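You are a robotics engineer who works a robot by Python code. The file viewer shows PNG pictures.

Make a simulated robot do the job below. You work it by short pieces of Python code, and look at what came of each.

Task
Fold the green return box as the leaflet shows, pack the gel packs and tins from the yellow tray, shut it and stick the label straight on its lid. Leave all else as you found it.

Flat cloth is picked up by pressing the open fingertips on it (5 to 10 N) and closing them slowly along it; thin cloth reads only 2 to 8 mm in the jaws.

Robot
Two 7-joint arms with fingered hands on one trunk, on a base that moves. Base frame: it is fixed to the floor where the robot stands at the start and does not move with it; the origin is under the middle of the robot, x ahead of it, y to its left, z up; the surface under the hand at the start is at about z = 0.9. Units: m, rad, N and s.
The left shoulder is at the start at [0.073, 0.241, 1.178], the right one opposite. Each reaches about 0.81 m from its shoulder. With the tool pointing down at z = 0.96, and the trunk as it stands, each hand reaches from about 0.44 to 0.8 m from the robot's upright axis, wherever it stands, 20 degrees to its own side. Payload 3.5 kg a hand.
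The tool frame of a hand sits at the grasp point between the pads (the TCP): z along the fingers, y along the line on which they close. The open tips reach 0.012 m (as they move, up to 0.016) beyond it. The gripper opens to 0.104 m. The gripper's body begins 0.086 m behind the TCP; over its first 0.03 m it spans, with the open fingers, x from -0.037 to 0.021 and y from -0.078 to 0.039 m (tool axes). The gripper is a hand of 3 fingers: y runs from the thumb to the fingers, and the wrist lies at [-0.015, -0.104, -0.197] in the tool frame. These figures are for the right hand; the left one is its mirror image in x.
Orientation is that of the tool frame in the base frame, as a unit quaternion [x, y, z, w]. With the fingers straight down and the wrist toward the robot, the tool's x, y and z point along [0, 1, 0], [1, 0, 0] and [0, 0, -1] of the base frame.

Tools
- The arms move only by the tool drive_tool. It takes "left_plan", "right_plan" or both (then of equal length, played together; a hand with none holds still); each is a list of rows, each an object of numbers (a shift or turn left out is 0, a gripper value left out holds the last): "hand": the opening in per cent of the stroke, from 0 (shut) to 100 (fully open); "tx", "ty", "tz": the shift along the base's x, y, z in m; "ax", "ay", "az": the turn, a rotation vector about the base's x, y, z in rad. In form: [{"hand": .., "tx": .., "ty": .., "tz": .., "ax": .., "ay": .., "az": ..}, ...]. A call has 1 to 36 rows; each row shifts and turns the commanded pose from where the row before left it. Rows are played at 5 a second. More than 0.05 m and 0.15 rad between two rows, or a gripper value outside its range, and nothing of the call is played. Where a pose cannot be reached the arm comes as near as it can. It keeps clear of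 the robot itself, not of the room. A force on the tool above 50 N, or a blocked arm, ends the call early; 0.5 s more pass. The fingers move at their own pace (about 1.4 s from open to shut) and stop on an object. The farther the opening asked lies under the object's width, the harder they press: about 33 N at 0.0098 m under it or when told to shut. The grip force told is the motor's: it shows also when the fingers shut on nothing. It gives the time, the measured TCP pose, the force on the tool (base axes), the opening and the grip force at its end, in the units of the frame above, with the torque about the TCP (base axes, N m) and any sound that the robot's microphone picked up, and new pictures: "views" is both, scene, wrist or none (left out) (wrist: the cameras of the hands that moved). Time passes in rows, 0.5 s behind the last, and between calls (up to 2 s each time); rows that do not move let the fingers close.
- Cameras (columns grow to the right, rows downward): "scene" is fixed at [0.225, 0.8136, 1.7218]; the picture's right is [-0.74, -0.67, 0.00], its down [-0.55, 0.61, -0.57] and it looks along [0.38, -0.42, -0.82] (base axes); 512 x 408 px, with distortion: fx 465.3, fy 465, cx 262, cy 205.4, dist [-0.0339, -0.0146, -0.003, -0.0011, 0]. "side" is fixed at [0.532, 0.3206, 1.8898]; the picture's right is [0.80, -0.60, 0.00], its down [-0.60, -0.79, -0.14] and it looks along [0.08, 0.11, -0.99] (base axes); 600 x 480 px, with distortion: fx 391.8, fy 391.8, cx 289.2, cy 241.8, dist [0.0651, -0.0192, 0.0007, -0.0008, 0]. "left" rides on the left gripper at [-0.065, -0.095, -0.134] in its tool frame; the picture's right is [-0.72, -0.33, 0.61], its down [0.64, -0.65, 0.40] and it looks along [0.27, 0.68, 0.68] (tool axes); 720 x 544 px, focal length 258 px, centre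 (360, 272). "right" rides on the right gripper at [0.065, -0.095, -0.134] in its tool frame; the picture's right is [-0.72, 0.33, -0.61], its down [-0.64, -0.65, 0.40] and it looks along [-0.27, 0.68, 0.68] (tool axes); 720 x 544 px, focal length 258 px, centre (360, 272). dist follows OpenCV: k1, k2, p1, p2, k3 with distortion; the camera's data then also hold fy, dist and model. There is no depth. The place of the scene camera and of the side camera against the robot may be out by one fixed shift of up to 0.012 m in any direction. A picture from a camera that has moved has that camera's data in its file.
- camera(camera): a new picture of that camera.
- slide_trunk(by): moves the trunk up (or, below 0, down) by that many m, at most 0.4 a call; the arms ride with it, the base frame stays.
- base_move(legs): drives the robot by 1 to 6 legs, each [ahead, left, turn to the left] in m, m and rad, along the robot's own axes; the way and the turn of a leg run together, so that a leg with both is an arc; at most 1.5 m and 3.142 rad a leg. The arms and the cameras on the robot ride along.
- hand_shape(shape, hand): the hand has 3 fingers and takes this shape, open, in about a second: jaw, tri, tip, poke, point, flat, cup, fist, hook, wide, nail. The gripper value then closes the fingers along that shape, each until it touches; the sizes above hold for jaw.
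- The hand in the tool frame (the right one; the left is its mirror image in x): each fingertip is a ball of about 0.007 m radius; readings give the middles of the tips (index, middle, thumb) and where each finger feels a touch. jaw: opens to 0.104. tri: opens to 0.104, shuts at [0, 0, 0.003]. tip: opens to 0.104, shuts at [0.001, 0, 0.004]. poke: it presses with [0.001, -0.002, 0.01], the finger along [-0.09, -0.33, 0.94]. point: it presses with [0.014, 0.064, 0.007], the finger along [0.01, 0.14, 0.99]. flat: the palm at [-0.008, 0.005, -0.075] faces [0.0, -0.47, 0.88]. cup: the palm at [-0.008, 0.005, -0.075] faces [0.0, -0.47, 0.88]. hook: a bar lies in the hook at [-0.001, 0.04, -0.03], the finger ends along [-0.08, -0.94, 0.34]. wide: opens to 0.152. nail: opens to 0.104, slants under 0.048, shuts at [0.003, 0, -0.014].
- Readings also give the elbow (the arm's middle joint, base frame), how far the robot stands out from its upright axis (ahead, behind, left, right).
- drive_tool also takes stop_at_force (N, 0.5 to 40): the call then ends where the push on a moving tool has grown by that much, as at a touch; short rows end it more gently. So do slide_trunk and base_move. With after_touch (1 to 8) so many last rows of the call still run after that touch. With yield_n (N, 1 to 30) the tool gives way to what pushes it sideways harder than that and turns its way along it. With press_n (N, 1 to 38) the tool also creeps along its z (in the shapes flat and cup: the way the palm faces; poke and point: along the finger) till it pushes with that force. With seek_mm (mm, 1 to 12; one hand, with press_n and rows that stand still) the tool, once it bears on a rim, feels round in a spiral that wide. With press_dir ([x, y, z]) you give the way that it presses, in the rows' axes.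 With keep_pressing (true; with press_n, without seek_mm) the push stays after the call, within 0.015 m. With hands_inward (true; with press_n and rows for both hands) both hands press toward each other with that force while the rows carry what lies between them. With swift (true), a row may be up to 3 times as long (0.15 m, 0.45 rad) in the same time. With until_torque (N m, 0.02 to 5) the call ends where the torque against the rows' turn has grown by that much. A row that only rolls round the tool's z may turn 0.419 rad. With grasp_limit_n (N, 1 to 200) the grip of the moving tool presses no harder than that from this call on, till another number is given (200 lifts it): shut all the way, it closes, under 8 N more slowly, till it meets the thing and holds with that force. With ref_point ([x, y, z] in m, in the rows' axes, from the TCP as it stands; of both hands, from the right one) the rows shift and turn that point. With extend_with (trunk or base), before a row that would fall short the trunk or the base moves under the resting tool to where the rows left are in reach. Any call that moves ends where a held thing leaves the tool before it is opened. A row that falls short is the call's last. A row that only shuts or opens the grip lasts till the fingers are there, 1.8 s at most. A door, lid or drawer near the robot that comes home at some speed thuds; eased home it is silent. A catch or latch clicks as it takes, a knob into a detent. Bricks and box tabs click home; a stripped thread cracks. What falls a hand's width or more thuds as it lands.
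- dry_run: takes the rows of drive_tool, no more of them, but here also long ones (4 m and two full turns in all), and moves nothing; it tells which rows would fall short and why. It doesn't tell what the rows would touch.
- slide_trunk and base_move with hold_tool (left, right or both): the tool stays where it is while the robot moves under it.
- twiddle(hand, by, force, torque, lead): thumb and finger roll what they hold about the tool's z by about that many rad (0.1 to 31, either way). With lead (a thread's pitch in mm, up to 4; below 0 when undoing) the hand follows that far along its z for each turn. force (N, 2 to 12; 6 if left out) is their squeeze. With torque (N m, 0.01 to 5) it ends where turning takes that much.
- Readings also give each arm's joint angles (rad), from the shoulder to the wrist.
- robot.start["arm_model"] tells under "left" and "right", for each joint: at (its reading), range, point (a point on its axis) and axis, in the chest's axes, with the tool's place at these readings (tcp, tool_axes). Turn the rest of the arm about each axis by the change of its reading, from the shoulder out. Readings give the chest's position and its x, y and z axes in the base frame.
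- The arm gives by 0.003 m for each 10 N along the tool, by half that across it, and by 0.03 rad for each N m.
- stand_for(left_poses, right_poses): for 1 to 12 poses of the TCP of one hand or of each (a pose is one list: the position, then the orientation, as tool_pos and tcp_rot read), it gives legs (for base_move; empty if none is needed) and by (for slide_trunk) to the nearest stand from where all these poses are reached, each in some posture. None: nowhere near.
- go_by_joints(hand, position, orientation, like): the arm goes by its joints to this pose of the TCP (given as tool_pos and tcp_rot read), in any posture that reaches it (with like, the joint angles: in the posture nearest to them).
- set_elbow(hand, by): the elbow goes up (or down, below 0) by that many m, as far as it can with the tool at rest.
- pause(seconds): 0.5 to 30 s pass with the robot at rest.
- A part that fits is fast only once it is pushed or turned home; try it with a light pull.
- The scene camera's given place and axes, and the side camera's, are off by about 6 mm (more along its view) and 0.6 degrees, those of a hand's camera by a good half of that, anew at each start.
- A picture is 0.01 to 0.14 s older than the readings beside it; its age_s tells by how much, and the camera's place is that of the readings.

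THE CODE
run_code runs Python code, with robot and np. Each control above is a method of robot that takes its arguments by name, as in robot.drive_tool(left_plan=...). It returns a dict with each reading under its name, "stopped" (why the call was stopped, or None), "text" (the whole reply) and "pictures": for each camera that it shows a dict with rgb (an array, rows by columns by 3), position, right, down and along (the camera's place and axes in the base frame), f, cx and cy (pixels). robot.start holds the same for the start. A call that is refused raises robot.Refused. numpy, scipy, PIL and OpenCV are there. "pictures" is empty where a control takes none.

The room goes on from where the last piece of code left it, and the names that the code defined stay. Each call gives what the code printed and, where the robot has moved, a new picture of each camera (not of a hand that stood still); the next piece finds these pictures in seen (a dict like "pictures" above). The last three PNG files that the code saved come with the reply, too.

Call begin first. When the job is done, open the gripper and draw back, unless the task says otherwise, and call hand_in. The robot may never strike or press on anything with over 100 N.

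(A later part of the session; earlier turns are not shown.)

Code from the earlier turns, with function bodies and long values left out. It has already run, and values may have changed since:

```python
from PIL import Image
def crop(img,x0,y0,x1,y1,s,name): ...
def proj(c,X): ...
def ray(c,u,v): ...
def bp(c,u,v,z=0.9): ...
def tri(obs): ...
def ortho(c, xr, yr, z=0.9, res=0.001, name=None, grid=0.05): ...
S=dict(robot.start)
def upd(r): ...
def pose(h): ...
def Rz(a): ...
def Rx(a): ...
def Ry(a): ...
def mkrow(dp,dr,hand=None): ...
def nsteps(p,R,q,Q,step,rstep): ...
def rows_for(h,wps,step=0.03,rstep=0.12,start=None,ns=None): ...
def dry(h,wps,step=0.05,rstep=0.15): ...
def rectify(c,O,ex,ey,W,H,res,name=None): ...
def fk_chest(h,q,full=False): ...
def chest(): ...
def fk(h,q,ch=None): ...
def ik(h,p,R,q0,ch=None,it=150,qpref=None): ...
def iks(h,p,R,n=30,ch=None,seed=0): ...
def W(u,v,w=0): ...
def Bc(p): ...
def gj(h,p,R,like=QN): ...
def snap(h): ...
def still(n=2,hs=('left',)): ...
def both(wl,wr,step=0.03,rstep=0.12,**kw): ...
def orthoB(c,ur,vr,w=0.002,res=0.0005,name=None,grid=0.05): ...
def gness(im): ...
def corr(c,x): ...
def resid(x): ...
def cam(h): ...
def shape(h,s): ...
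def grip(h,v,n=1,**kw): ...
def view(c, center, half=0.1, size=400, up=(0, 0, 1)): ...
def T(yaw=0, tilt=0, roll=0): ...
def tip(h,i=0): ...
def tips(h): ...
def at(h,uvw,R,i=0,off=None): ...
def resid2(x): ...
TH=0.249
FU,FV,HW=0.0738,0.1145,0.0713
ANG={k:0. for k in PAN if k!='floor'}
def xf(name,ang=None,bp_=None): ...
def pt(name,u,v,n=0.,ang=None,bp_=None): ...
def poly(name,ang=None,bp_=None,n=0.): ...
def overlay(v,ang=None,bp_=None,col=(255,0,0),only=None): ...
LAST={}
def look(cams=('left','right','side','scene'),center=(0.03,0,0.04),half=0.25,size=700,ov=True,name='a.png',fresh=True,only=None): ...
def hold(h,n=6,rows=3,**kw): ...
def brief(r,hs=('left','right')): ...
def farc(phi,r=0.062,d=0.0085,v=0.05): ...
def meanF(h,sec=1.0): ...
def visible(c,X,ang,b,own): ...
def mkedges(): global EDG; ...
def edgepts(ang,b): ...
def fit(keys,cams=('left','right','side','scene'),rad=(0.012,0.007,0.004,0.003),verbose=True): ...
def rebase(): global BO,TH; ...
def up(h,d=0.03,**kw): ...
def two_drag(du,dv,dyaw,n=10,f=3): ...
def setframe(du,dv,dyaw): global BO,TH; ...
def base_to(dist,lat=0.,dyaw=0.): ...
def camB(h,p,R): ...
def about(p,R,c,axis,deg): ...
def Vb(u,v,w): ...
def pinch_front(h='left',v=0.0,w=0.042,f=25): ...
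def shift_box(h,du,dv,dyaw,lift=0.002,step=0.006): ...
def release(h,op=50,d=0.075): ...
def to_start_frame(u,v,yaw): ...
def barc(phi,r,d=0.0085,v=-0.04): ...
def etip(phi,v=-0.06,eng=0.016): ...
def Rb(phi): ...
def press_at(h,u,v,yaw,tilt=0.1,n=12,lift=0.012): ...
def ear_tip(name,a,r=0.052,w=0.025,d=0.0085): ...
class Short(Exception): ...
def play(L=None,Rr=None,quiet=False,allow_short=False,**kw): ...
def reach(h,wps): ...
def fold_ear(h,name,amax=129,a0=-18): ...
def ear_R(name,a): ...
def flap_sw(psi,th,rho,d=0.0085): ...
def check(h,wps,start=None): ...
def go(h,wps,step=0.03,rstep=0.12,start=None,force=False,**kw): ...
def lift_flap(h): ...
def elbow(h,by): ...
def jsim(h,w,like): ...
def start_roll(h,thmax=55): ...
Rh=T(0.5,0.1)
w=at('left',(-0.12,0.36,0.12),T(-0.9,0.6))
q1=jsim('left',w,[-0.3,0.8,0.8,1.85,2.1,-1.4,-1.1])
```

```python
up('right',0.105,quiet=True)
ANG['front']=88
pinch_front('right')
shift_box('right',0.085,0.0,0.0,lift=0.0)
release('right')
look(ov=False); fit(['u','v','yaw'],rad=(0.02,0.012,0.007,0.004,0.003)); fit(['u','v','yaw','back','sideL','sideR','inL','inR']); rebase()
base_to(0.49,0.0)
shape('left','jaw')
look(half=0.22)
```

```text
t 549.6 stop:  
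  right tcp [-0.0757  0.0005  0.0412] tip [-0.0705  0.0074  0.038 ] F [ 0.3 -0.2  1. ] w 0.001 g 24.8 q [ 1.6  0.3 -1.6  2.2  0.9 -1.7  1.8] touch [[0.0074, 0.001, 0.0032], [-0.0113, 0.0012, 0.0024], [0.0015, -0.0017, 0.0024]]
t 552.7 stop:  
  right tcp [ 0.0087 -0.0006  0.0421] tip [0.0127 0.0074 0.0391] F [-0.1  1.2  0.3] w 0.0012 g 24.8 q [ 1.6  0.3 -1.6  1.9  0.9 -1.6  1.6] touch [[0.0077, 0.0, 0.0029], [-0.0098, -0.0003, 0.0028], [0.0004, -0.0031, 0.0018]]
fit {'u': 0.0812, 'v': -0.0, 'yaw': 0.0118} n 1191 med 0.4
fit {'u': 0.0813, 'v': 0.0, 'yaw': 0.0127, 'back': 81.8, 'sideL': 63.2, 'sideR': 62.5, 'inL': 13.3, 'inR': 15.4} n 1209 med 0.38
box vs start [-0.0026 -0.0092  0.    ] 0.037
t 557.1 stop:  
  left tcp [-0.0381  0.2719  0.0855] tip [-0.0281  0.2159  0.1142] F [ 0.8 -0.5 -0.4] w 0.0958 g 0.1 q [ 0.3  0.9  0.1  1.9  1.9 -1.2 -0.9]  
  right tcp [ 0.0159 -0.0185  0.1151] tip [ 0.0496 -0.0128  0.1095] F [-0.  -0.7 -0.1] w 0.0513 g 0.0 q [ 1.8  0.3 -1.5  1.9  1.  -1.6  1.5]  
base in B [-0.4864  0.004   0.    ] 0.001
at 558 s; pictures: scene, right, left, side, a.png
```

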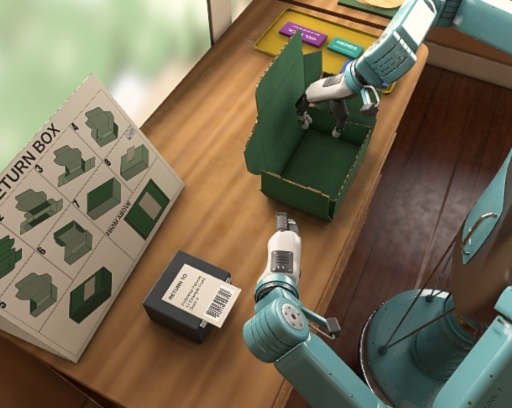

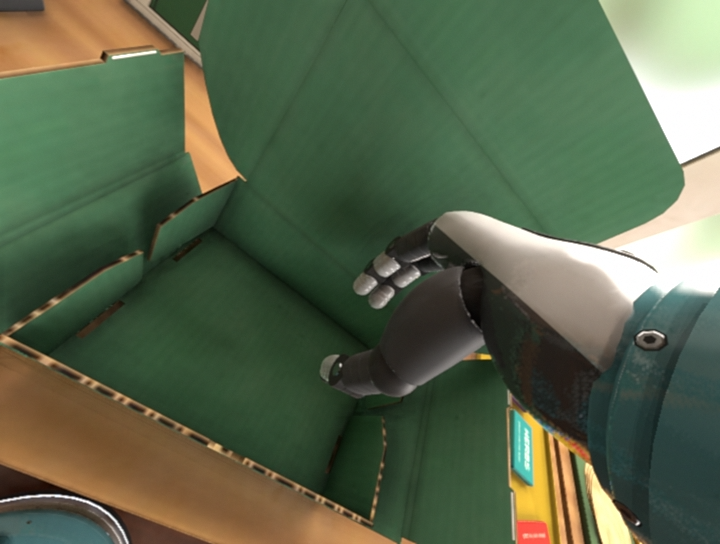

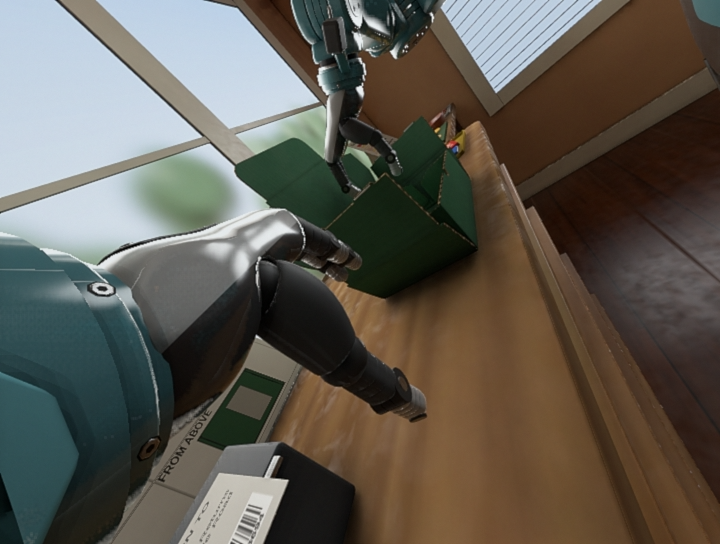

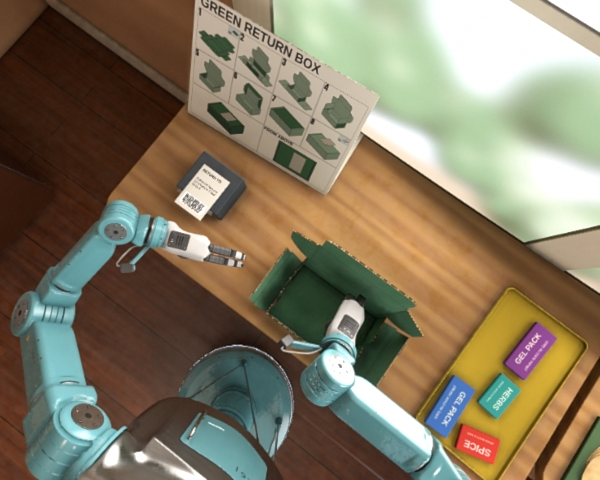

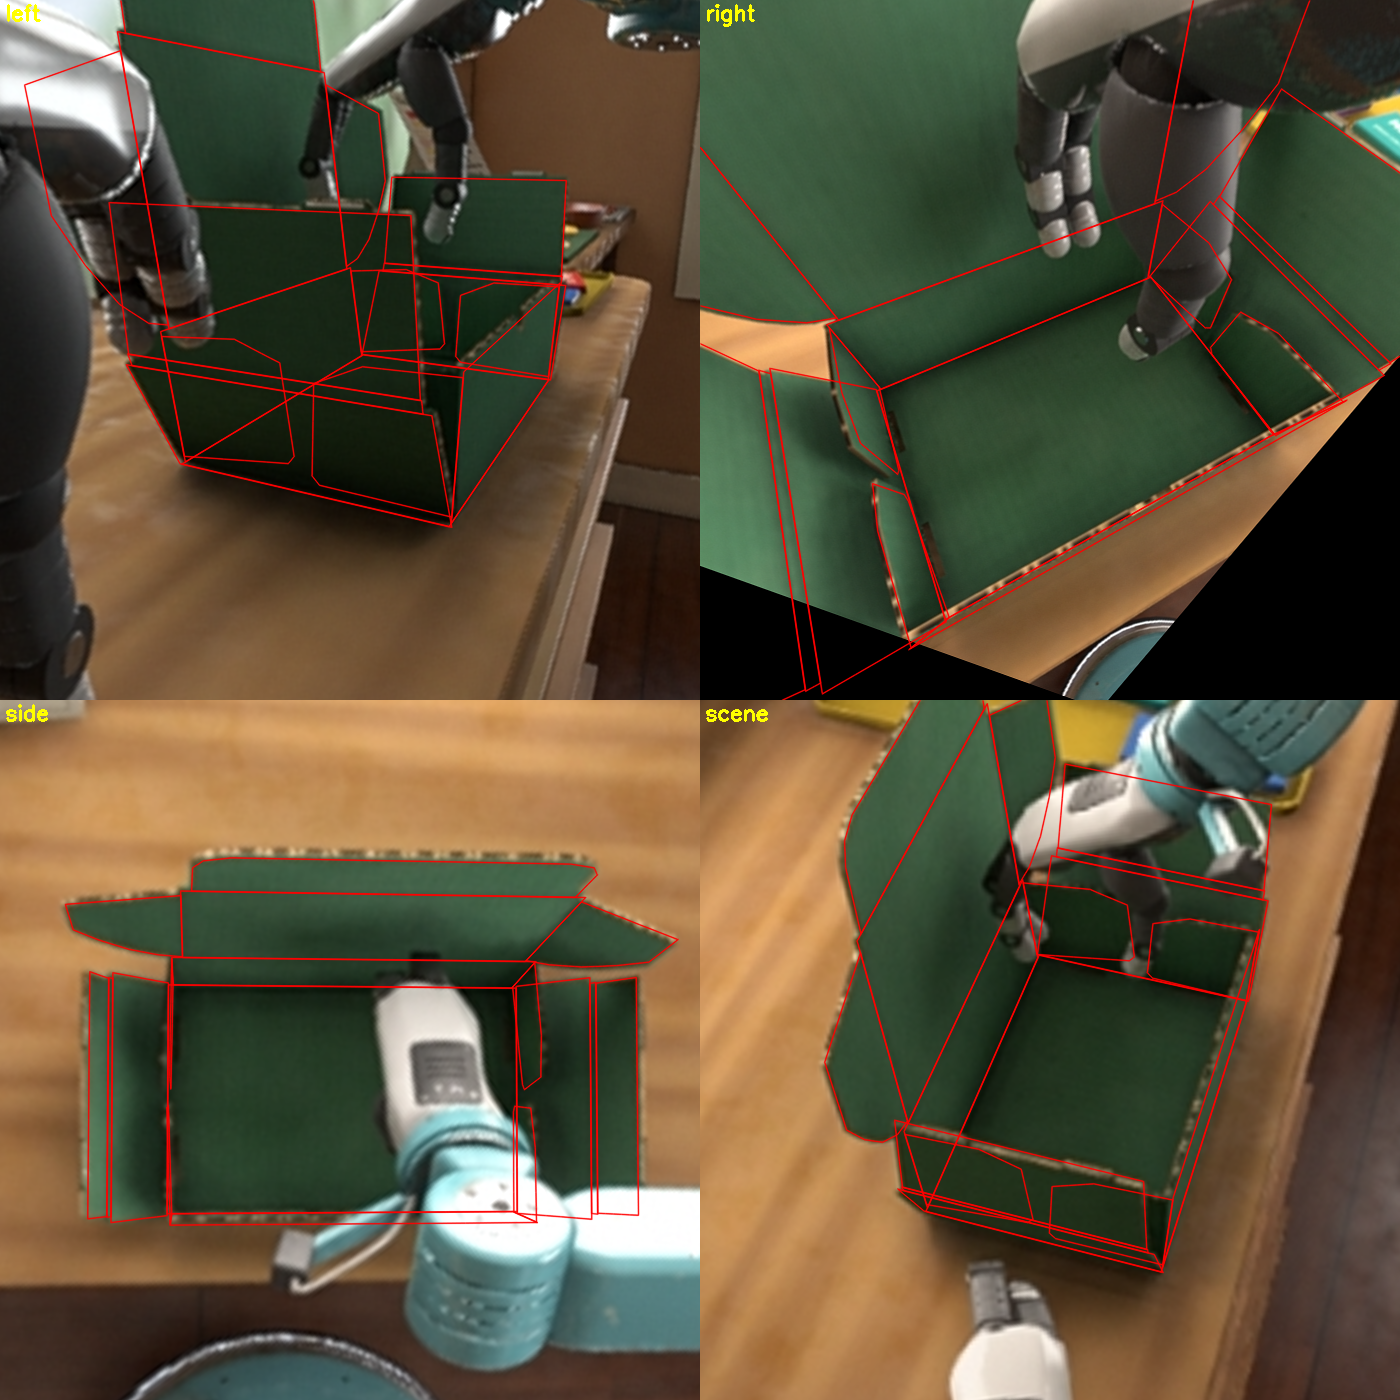

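```python
def jaw_pose(h,Pf,Pt,u=0.0):
    s=1 if h=='left' else -1
    Pf=np.array(Pf); Pt=np.array(Pt); D=np.linalg.norm(Pf-Pt); tilt=np.arctan2(Pf[1]-Pt[1],Pt[0]-Pf[0])
    R=T(-s*np.pi/2,tilt); m=(Pf+Pt)/2
    return (W(u,s*(FV+m[0]),m[1])-R.apply([0,0,0.003]),R,float(np.clip((D/2-0.0075)/0.000515,0,100)))
def roll_wps(h):
    A=[];B_=[]
    for psi,th in [(55,18),(63,20),(72,22),(80,24),(87,28),(90,38),(90,50),(90,62),(90,74),(90,85),(90,95)]:
        Pf=flap_sw(psi,th,0.05); A.append(jaw_pose(h,Pf,Pf+0.076*np.array([np.cos(0.5),-np.sin(0.5)])))
    for th in (105,115,125,133,140,147,154,160,166,172,177):
        Pf=flap_sw(90,th,0.05); B_.append(jaw_pose(h,Pf,(0.009,np.interp(th,[95,135,160,180],[0.041,0.04,0.032,0.024]))))
    return A,B_
A,B_=roll_wps('left'); print([round(w[2],1) for w in A+B_]); print(reach('left',A+B_))
go('right',[(W(0.0,-0.03,0.12),T(0.45,0.1),0)],quiet=True); still(3,('right',))
go('right',[(W(0.0,-0.03,0.04),T(0.45,0.1))],quiet=True)
press_at('right',0.0,-0.03,0.45,0.1,lift=0)
go('left',[(A[0][0]+Vb(-0.01,0.02,0.01),A[0][1],A[0][2])]); still(3)
look(ov=False); fit(['u','v','yaw'])
go('left',A,step=0.01,stop_at_force=8)
print(tips('left'),meanF('left',0.6))
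if not S['stopped']:
    go('left',B_[:5],step=0.02,rstep=0.15,stop_at_force=9); print(tips('left'),meanF('left',0.6))
ANG.update(sideL=90,spL=70,inL=70); look(ov=False); fit(['u','v','yaw']); look(fresh=False,center=(0.0,0.08,0.05),half=0.15)
```

```text
[59.2, 59.2, 59.2, 59.2, 59.2, 59.2, 59.2, 59.2, 59.2, 59.2, 59.2, 55.3, 50.8, 45.8, 41.6, 37.8, 33.6, 29.0, 24.8, 20.3, 15.5, 11.3]
[0.461 0.454 0.448 0.442 0.439 0.436 0.436 0.436 0.437 0.438 0.439 0.438 0.435 0.433 0.432 0.432 0.432 0.433 0.433 0.433 0.433 0.433]
t 564.4 stop:  
  right tcp [-0.0002 -0.0284  0.0136] tip [-0.0017 -0.0222  0.0109] F [-0.1 -1.4 13.1] w 0.0001 g 33.0 q [ 1.5  0.6 -1.6  2.1  0.6 -1.2  1.2]  
t 565.7 stop:  
  left tcp [-0.0119  0.2368  0.1073] tip [-0.0185  0.2042  0.1208] F [0.1 0.3 0.5] w 0.0598 g 0.1 q [ 0.8  0.8 -0.3  1.5  2.  -1.6 -1.1]  
fit {'u': 0.0001, 'v': 0.0004, 'yaw': 0.0037} n 1041 med 0.42
t 574.5 stop:  
  left tcp [0.0017 0.0933 0.0646] tip [-0.0046  0.0582  0.08  ] F [-0.9  0.6  1.6] w 0.0629 g 0.0 q [ 0.8  0.5 -0.5  1.6  1.7 -1.4 -1. ] touch [[-0.0053, 0.0348, 0.01], [0.0107, 0.0376, 0.0115], -]
[[-0.0046  0.0582  0.08  ]
 [ 0.0121  0.0572  0.0799]
 [ 0.0012  0.1263  0.0428]] [-0.2146  0.6884  2.    ]
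t 576.6 stop:  
  left tcp [0.0006 0.097  0.0439] tip [-0.0053  0.0701  0.042 ] F [-0.4  1.1  3.7] w 0.0404 g 5.4 q [ 1.   0.5 -0.7  1.7  1.5 -1.5 -0.7] touch [[-0.006, 0.0219, 0.0065], -, [0.0006, -0.0214, 0.004]]
[[-0.0053  0.0701  0.042 ]
 [ 0.0114  0.0692  0.0424]
 [ 0.0004  0.1234  0.0393]] [1.004 1.998 2.4  ]
fit {'u': -0.0005, 'v': 0.0006, 'yaw': 0.0001} n 961 med 0.52
at 577 s; pictures: scene, right, left, side, a.png
```

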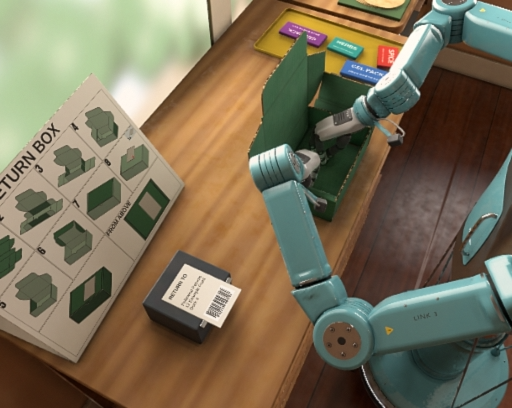

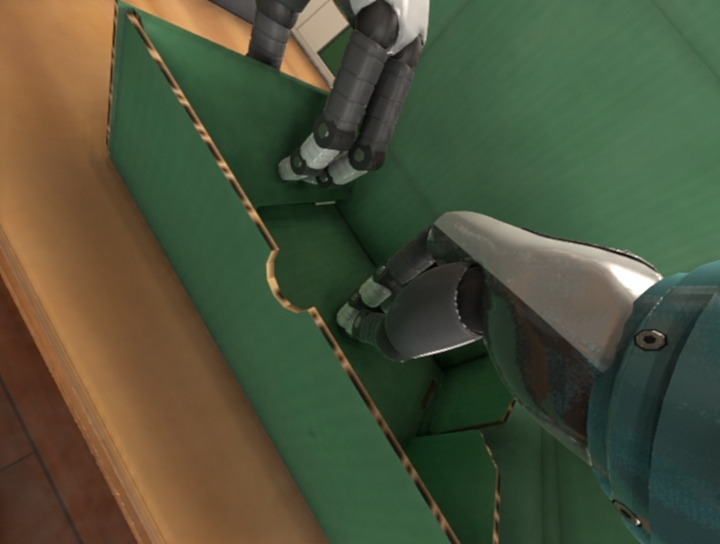

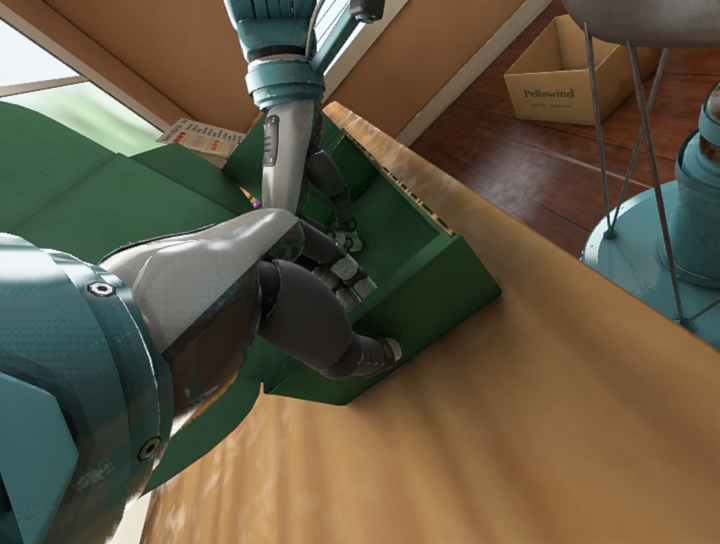

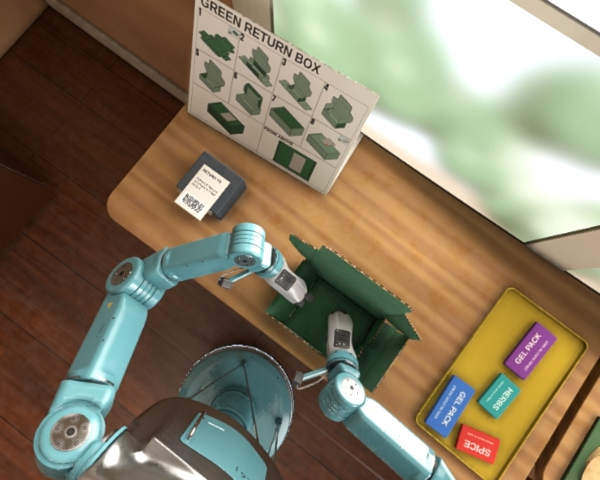

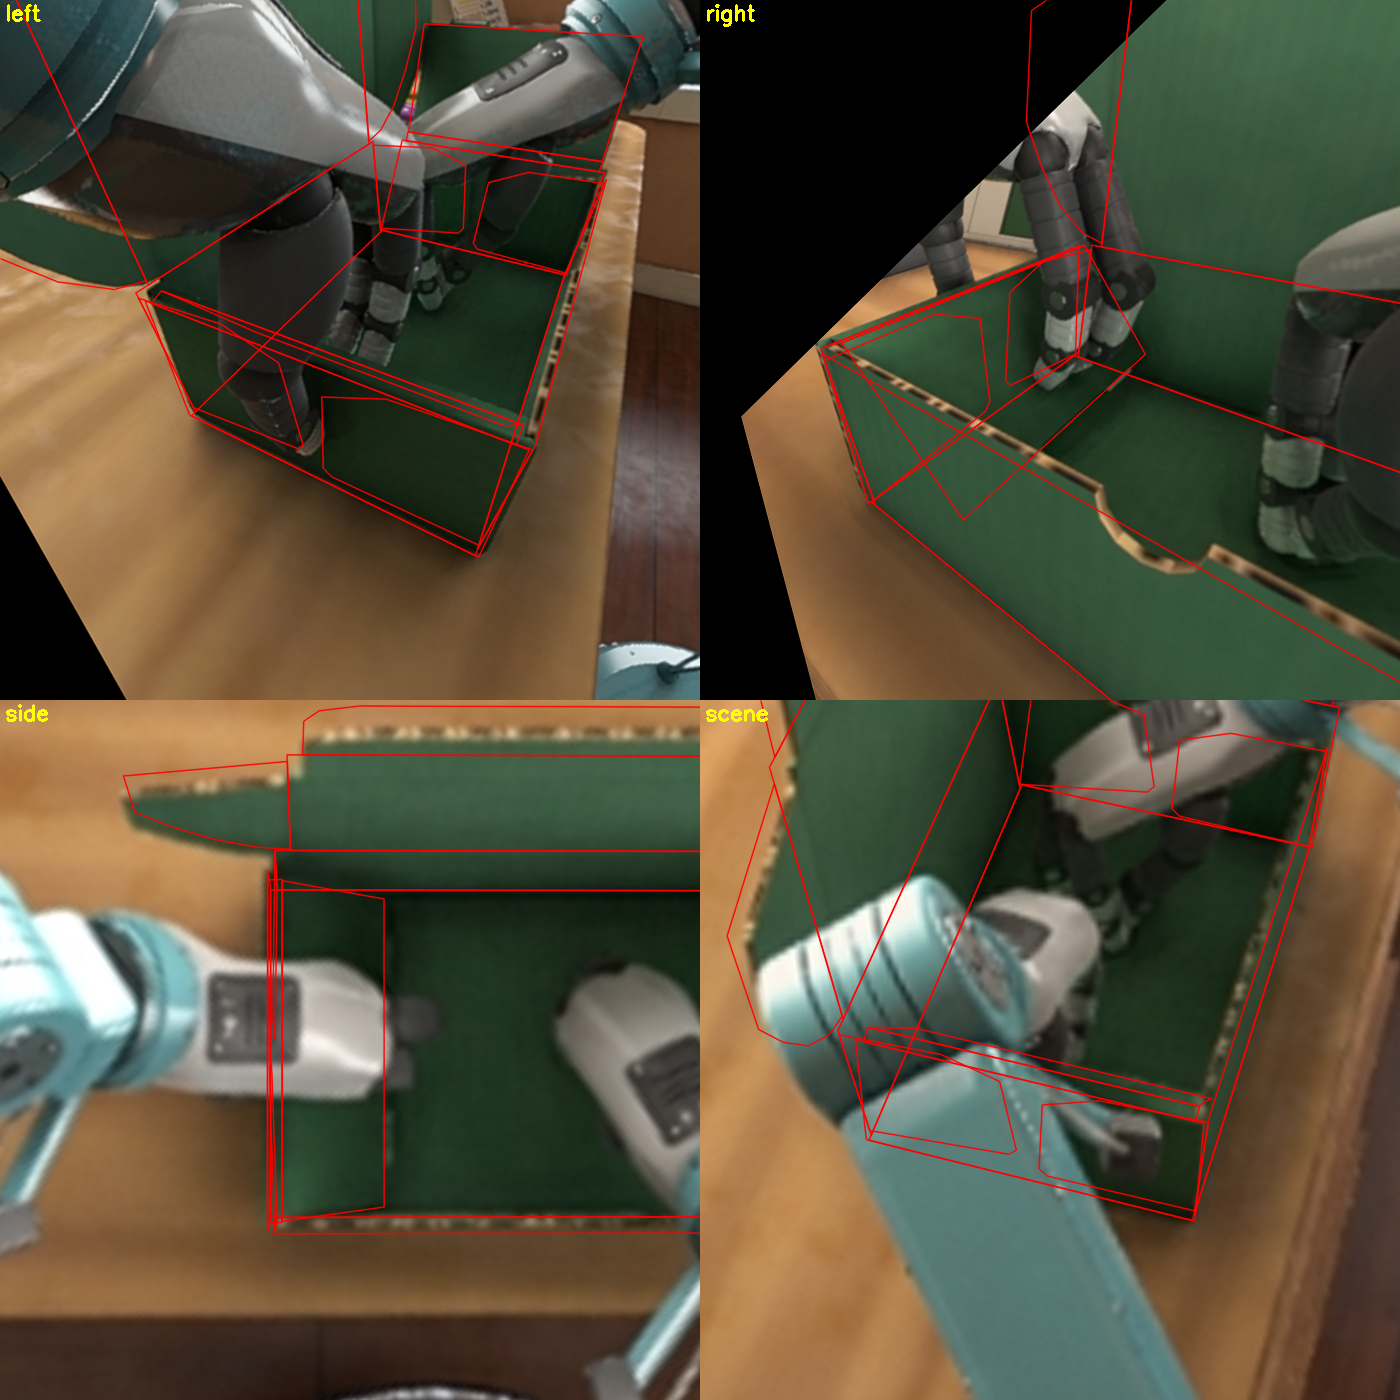

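```python
r=go('left',B_[5:],step=0.02,rstep=0.15,stop_at_force=12,grasp_limit_n=200); print(tips('left'))
r=still(3); brief(r,['left']); print(r['text'][-300:])
r=grip('left',0,2,grasp_limit_n=15); brief(r,['left'])
ANG.update(sideL=90,spL=90,inL=90,back=86); look(ov=False); fit(['u','v','yaw','back']); look(fresh=False,center=(0.0,0.09,0.04),half=0.12,cams=('left','right'))
```

```text
t 579.0 stop:  
  left tcp [0.0013 0.1081 0.0339] tip [-0.0044  0.0984  0.0308] F [ 1.   2.4 13.3] w 0.0156 g 16.9 q [ 1.1  0.5 -0.8  1.7  1.4 -1.6 -0.7] touch [[-0.0045, 0.0061, 0.002], [0.0099, 0.0062, 0.001], [-0.0011, -0.0041, 0.0002]]
[[-0.0044  0.0984  0.0308]
 [ 0.0114  0.097   0.033 ]
 [ 0.0008  0.1167  0.0348]]
t 580.1 stop:  
  left tcp [-0.      0.1097  0.0311] tip [-0.0057  0.1     0.0288] F [0.9 0.4 8. ] w 0.0143 g 12.8 q [ 1.1  0.5 -0.8  1.7  1.4 -1.6 -0.7] touch [[-0.0066, 0.0055, 0.0025], [0.0094, 0.0047, 0.0011], [0.0001, -0.0042, 0.0009]]
ut the tool's z of: [2.443, -1.745]
trunk travel left (down, up): [-0.273, 0.481]
robot x, y, heading: [0.1074, 0.0977, 0.287]
stands out: [0.553, 0.24, 0.441, 0.436]
chest position: [0.1578, 0.1105, 1.1785]
chest axes: [[0.9474, 0.2829, -0.1495], [-0.2861, 0.9582, 0.0003], [0.1433, 0.0425, 0.9888]]
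t 580.8 stop:  
  left tcp [0.     0.1094 0.0309] tip [-0.0058  0.0998  0.0278] F [ 1.6 -1.5  7.6] w 0.0138 g 15.6 q [ 1.1  0.5 -0.8  1.7  1.4 -1.6 -0.7] touch [[-0.0058, 0.0053, 0.0031], [0.0115, 0.0048, 0.0008], [-0.0001, -0.0049, 0.0013]]
fit {'u': -0.0004, 'v': -0.0044, 'yaw': -0.0016, 'back': 84.5} n 1068 med 0.47
at 581 s; pictures: scene, left, side, a.png
```

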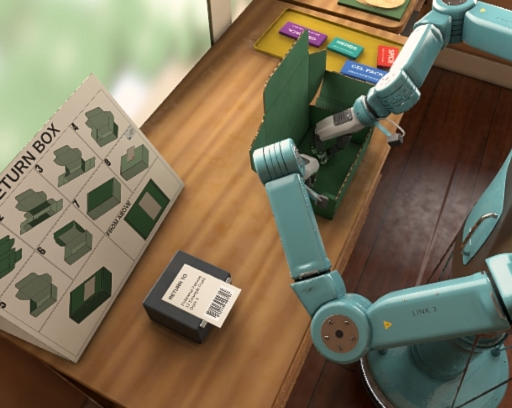

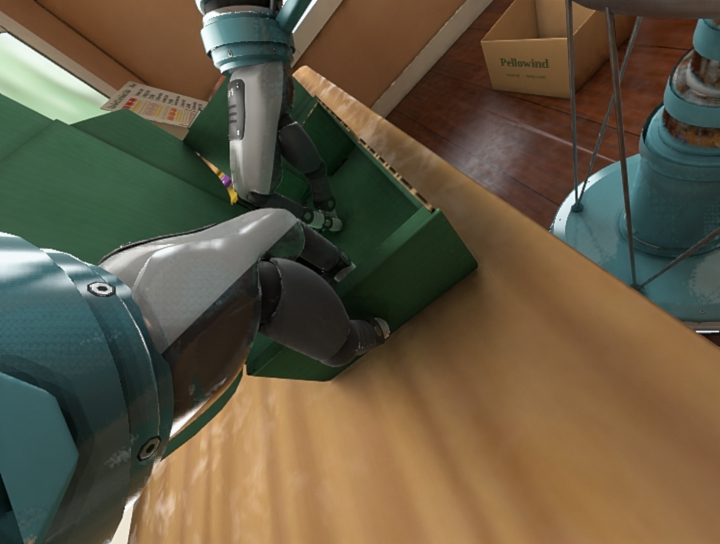

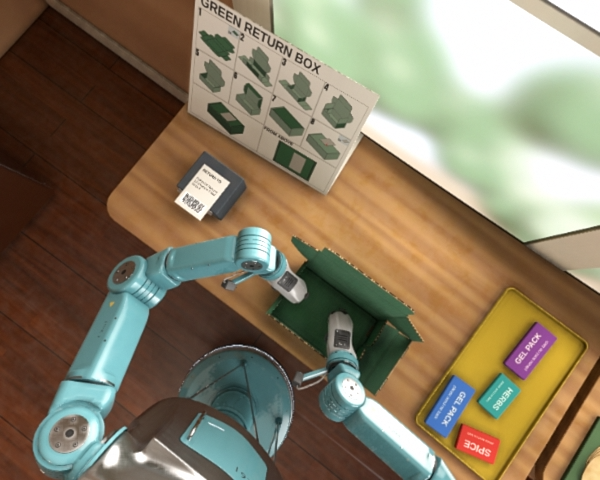

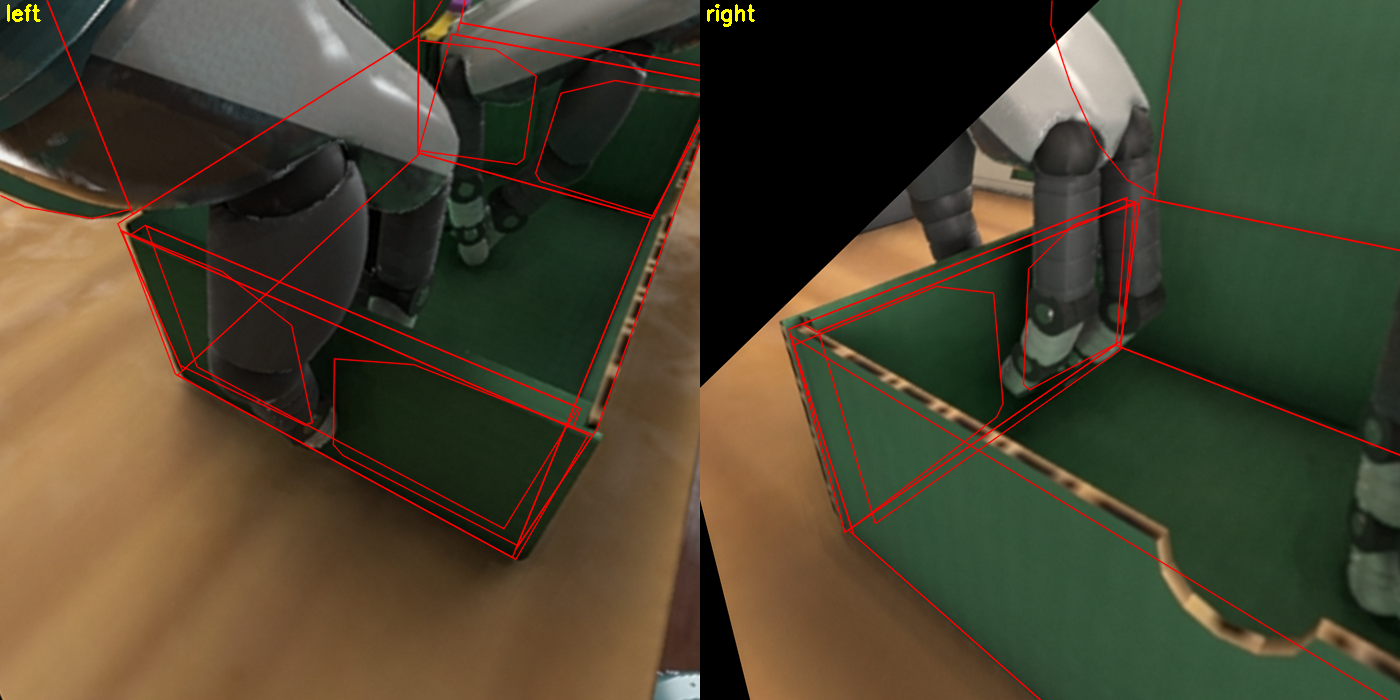

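```python
print(r['text'])
c=LAST['right']
v=view(c,W(0.035,0.104,0.005),0.05,800); 
v2=view(LAST['side'],W(0,0.1,0.02),0.09,800,up=Rz(TH).apply([1,0,0]))
def gam(im,g=0.55): return (255*(im/255.)**g).astype(np.uint8)
Image.fromarray(gam(np.hstack([v['rgb'],v2['rgb']]))).save('a.png')
```

```text
time: 580.8
left_tool_pos: [0.5439, 0.3359, 0.9309]
left_tcp_rot: [0.989, 0.143, -0.003, -0.027]
left_force: [2.0, -1.0, 7.6]
left_mean force: [0.62, -0.52, 8.21]
left_wrist_torque: [-0.04, 0.02, -0.01]
left_width: 0.0138
left_grasp_force: 15.6
left_shape: jaw
left_fingertips: [[-0.0058, 0.0097, 0.0026], [0.0102, 0.0101, 0.0009], [0.0004, -0.01, 0.0009]]
left_touch: [[-0.0058, 0.0053, 0.0031], [0.0115, 0.0048, 0.0008], [-0.0001, -0.0049, 0.0013]]
left_joint angles: [1.077, 0.49, -0.756, 1.662, 1.393, -1.573, -0.682]
left_elbow: [0.2971, 0.532, 1.0262]
right_tool_pos: [0.5827, 0.2034, 0.9135]
right_tcp_rot: [0.407, 0.912, 0.051, 0.02]
right_force: [0.4, -1.2, 10.7]
right_mean force: [1.11, -1.28, 11.2]
right_still pressing with: 12
right_wrist_torque: [0.08, -0.01, 0.02]
right_width: 0.0001
right_grasp_force: 33.0
right_shape: jaw
right_fingertips: [[0.006, -0.001, 0.0031], [-0.0098, 0.0007, 0.003], [-0.0021, -0.0004, 0.0015]]
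right_joint angles: [1.508, 0.564, -1.606, 2.066, 0.642, -1.196, 1.225]
right_elbow: [0.5358, -0.1705, 1.1172]
left joints allow a turn about the tool's z of: [2.443, -1.745]
trunk travel left (down, up): [-0.273, 0.481]
robot x, y, heading: [0.1074, 0.0977, 0.287]
stands out: [0.553, 0.24, 0.441, 0.436]
chest position: [0.1578, 0.1105, 1.1785]
chest axes: [[0.9474, 0.2829, -0.1495], [-0.2861, 0.9582, 0.0003], [0.1434, 0.0425, 0.9888]]
at 581 s; pictures: a.png
```

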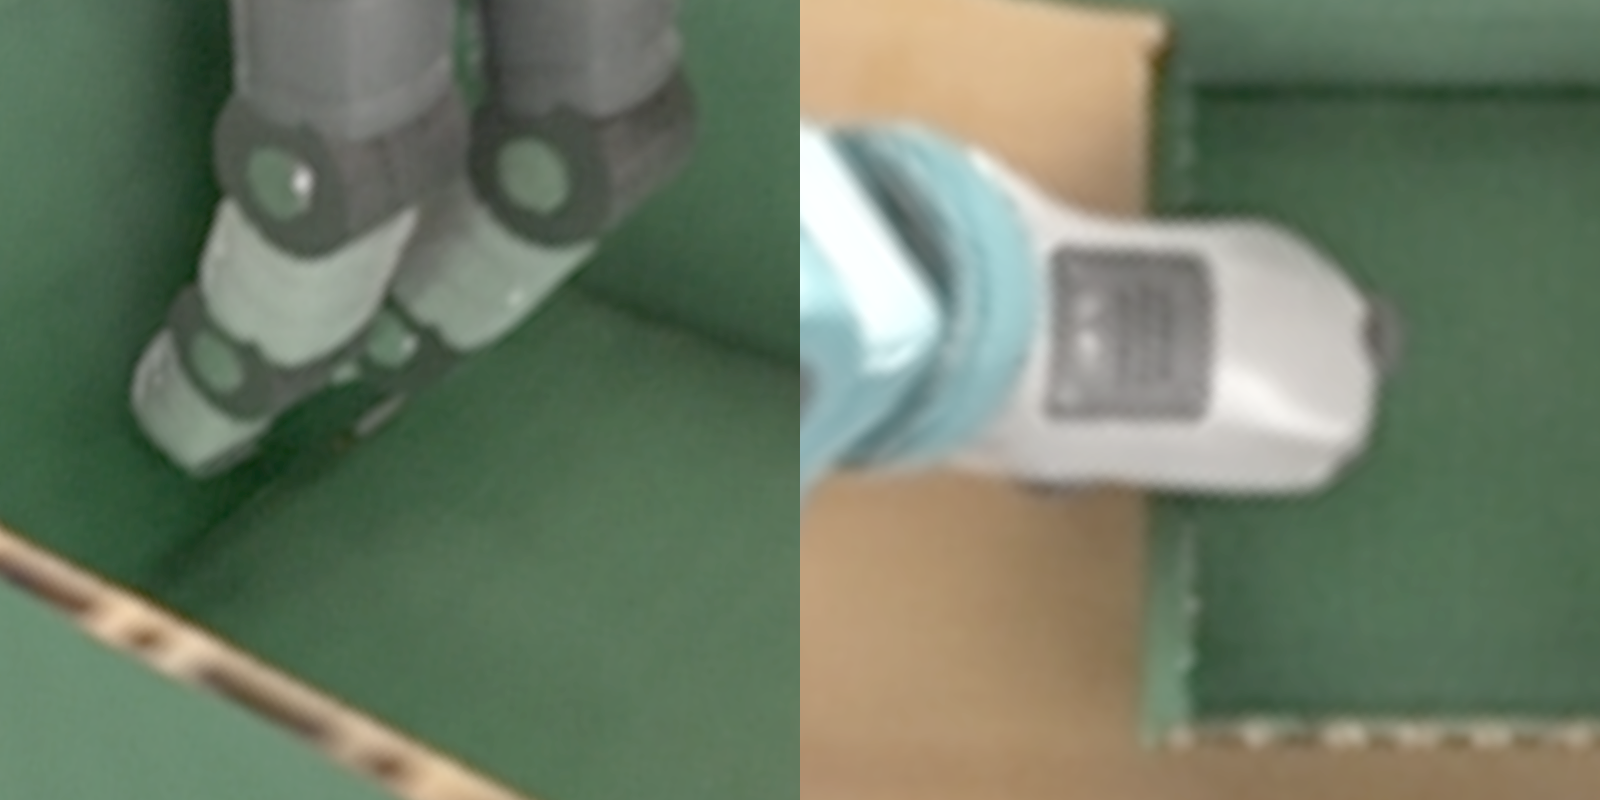

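```python
print([(k,S[k]) for k in S if any(a in k.lower() for a in('sound','click','hear'))]); print([k for k in S if not k.startswith(('left_','right_'))])
def brief(r,hs=('left','right')):
    ex=[l for l in r['text'].split('\n') if not any(l.startswith(k) for k in ('time','left_','right_','trunk travel','robot x','stands out','chest','left joints allow','right joints allow','stopped')) or any(a in l.lower() for a in('sound','click','thud','crack','hear'))]
    print('t',r.get('time'),'stop:',(r.get('stopped') or '')[:110],ex if ex else '')
    for h in hs:
        p,R=pose(h)
        tl=[l.split(': ',1)[1] for l in r['text'].split('\n') if l.startswith(h+'_touch')]
        print(' ',h,'tcp',Bc(p),'tip',Bc(tip(h)),'F',Rz(-TH).apply(r[h+'_force']).round(1),'w',r[h+'_width'],'g',r[h+'_grasp_force'],'q',np.round(r[h+'_joint angles'],1),'touch' if tl else '',tl[0] if tl else '')
r=grip('left',0,4,grasp_limit_n=200); brief(r,['left']); print(S['left_fingertips'])
c=cam('right'); v=view(c,W(0.035,0.104,0.005),0.05,600); Image.fromarray(gam(v['rgb'])).save('a.png')
```

```text
[]
['stopped', 'text', 'time', 'trunk travel left (down, up)', 'robot x, y, heading', 'stands out', 'chest position', 'chest axes', 'pictures', 'arm_model', 'left hand out of reach, approached as far as the arm can', "left joints allow a turn about the tool's z of", "right joints allow a turn about the tool's z of", 'stopped in row 18 (right hand)', 'right hand out of reach, approached as far as the arm can', 'stopped in row 9 (right hand)']
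t 581.7 stop:  
  left tcp [-0.0003  0.1092  0.0307] tip [-0.0054  0.1004  0.0276] F [ 0.5 -1.2  8. ] w 0.0109 g 32.7 q [ 1.1  0.5 -0.8  1.7  1.4 -1.6 -0.7] touch [[-0.0049, 0.0044, 0.0028], [0.0113, 0.0052, 0.0005], [0.0005, -0.0054, 0.001]]
[[-0.0051, 0.009, 0.0026], [0.012, 0.0089, -0.0002], [0.0012, -0.0092, 0.0005]]
at 582 s; pictures: scene, side, a.png
```

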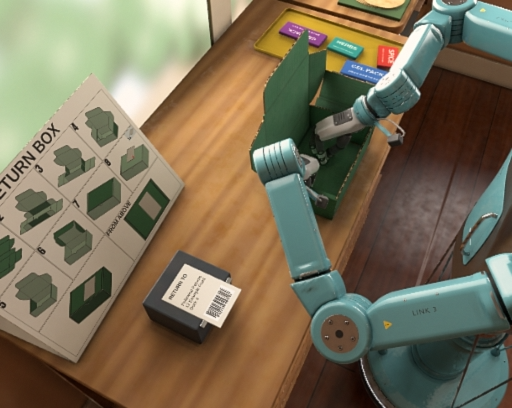

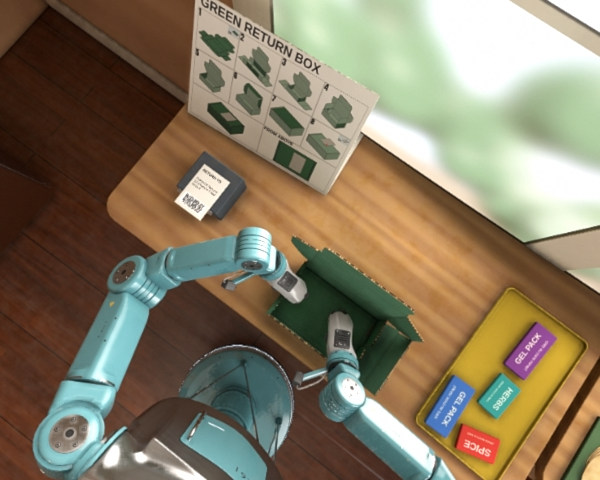

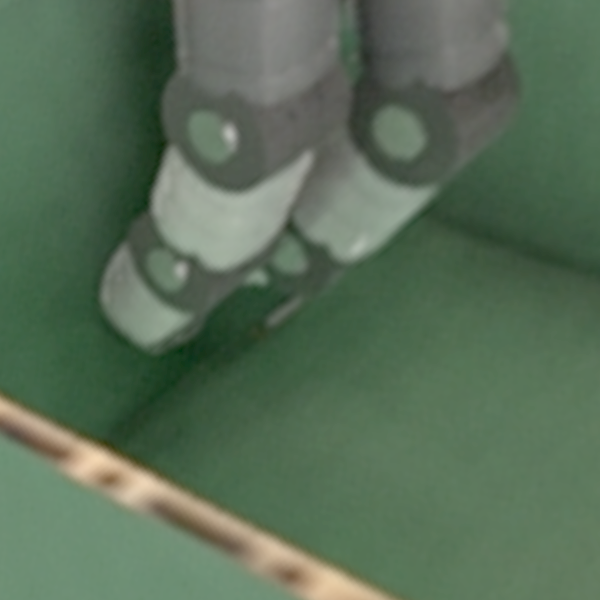

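```python
rebase()
Pf=flap_sw(90,160,0.046); w=jaw_pose('left',Pf,(0.013,0.03))
r=grip('left',12,1); brief(r,['left'])
r=go('left',[w],step=0.005); r=still(3); brief(r,['left'])
look(ov=False); fit(['u','v','yaw','back']); look(fresh=False,ov=False,center=(0.0,0.09,0.04),half=0.12,cams=('left','right'))
v=view(LAST['right'],W(0.035,0.104,0.005),0.05,600); Image.fromarray(gam(v['rgb'])).save('b.png')
```

```text
box vs start [-0.0028 -0.0136  0.    ] 0.035
t 583.3 stop:  
  left tcp [-0.0005  0.1125  0.0322] tip [-0.0045  0.1018  0.0289] F [-1.3 -0.4 -0.2] w 0.0138 g 0.1 q [ 1.1  0.5 -0.8  1.7  1.4 -1.6 -0.7] touch [[-0.0045, 0.006, 0.0031], [0.0133, 0.0058, 0.0008], [0.0009, -0.0054, 0.0016]]
t 584.1 stop:  
  left tcp [0.     0.1064 0.0301] tip [-0.0054  0.084   0.0283] F [-0.7  0.7  0.1] w 0.0283 g 0.0 q [ 1.   0.5 -0.7  1.7  1.5 -1.5 -0.8]  
t 584.8 stop:  
  left tcp [0.0001 0.1063 0.0302] tip [-0.0053  0.0839  0.0284] F [0.  0.  0.4] w 0.0288 g 0.1 q [ 1.   0.5 -0.7  1.7  1.5 -1.5 -0.8]  
fit {'u': 0.0001, 'v': -0.0006, 'yaw': 0.0013, 'back': 84.5} n 1069 med 0.5
at 585 s; pictures: scene, left, side, a.png, b.png
```

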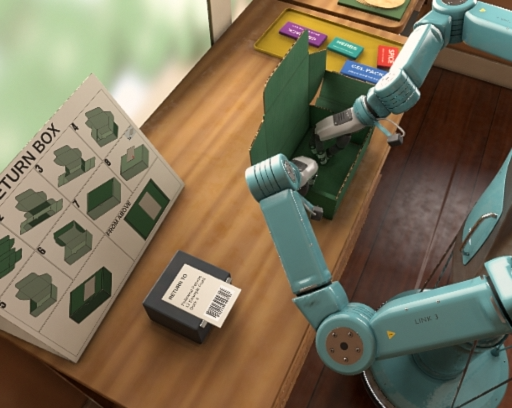

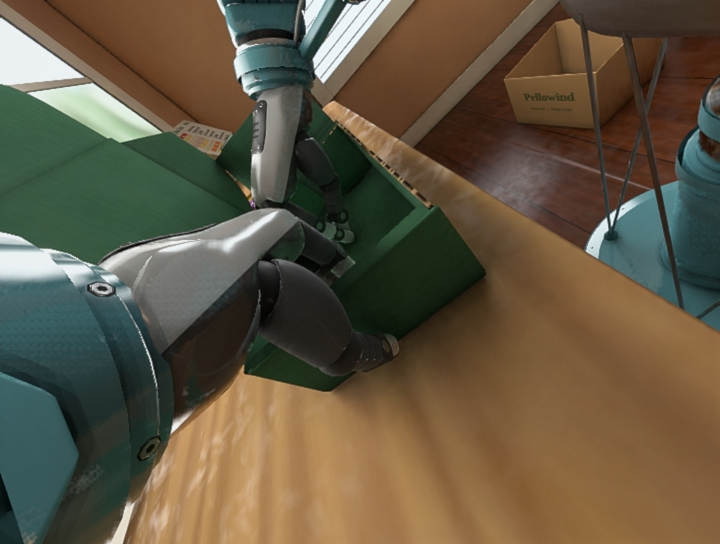

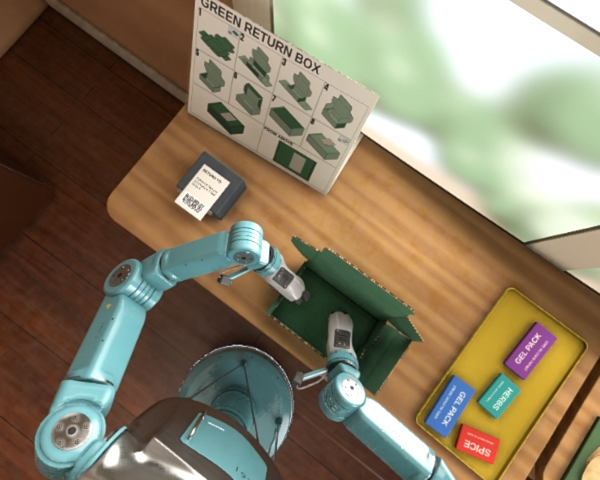

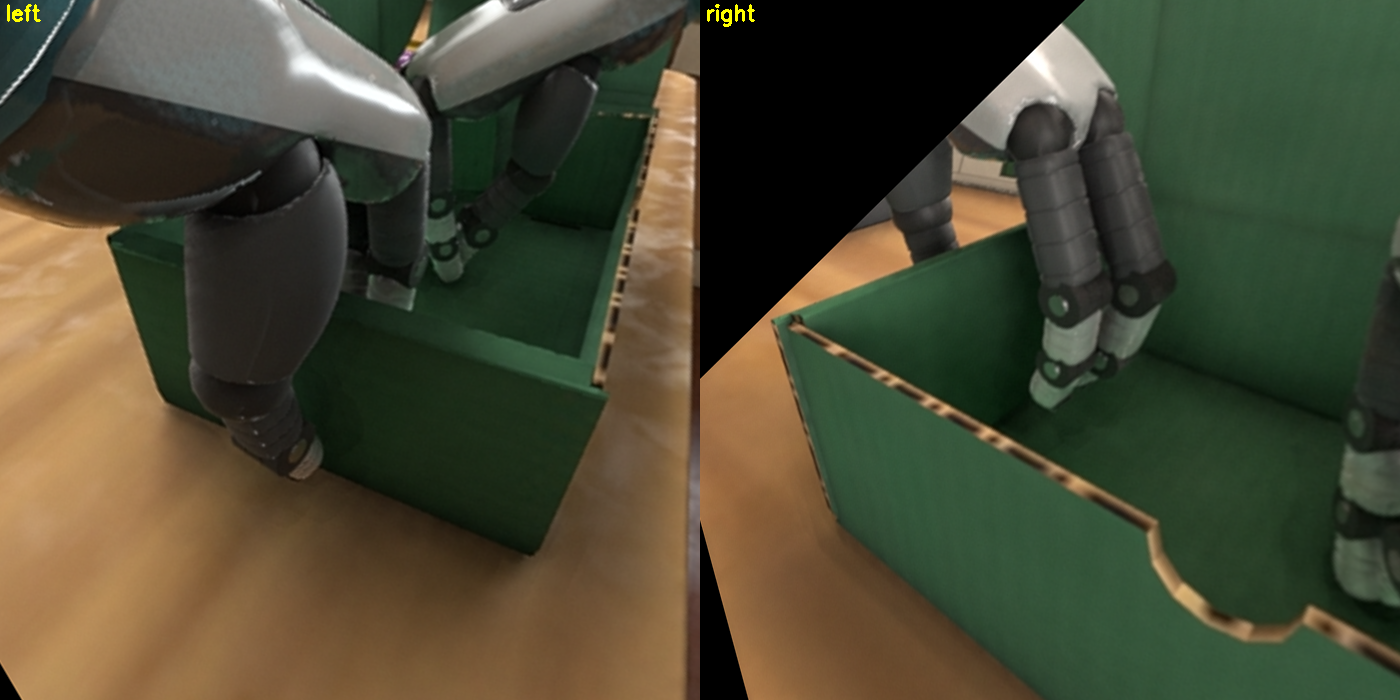

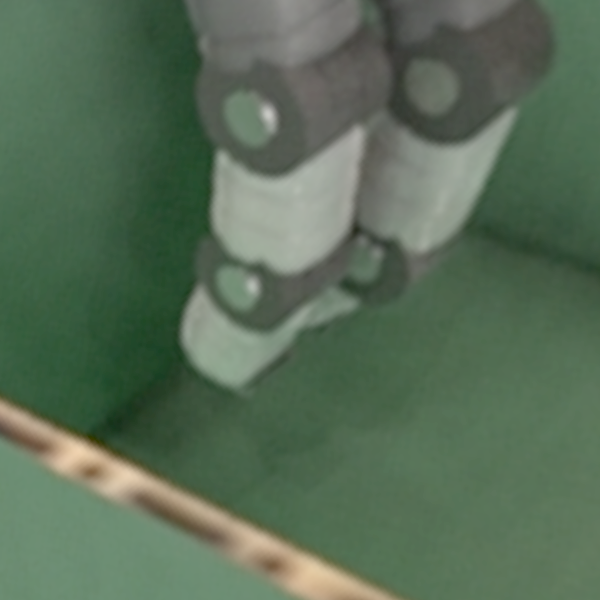

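```python
p,R=pose('left')
go('left',[(p+[0,0,0.09],R,45),(W(-0.05,0.24,0.17),T(-1.2,0.1))],step=0.02)
up('right',0.02,quiet=True)
go('right',[(W(-0.0,-0.02,0.10),T(0.6,-0.15))],step=0.02)
look(ov=False); fit(['u','v','yaw','back','sideL']); look(fresh=False,center=(0.0,0.05,0.04),half=0.16)
v=view(LAST['right'],W(0.0,0.104,0.02),0.085,900); Image.fromarray(gam(v['rgb'])).save('b.png')
```

```text
t 587.9 stop:  
  left tcp [-0.0498  0.2407  0.1689] tip [-0.0441  0.2114  0.1681] F [-0.2 -0.3 -0.6] w 0.0451 g 0.1 q [ 1.   0.9 -0.3  2.   1.7 -1.6 -0.3]  
t 589.8 stop:  
  right tcp [ 0.0017 -0.0194  0.1022] tip [-0.001  -0.0143  0.0987] F [ 0.7  0.1 -0.6] w 0.0001 g 32.9 q [ 1.8  0.5 -1.5  1.8  1.3 -1.3  0.8]  
fit {'u': -0.0004, 'v': 0.0007, 'yaw': -0.0009, 'back': 84.5, 'sideL': 89.4} n 1237 med 0.5
at 590 s; pictures: scene, right, left, side, a.png, b.png
```

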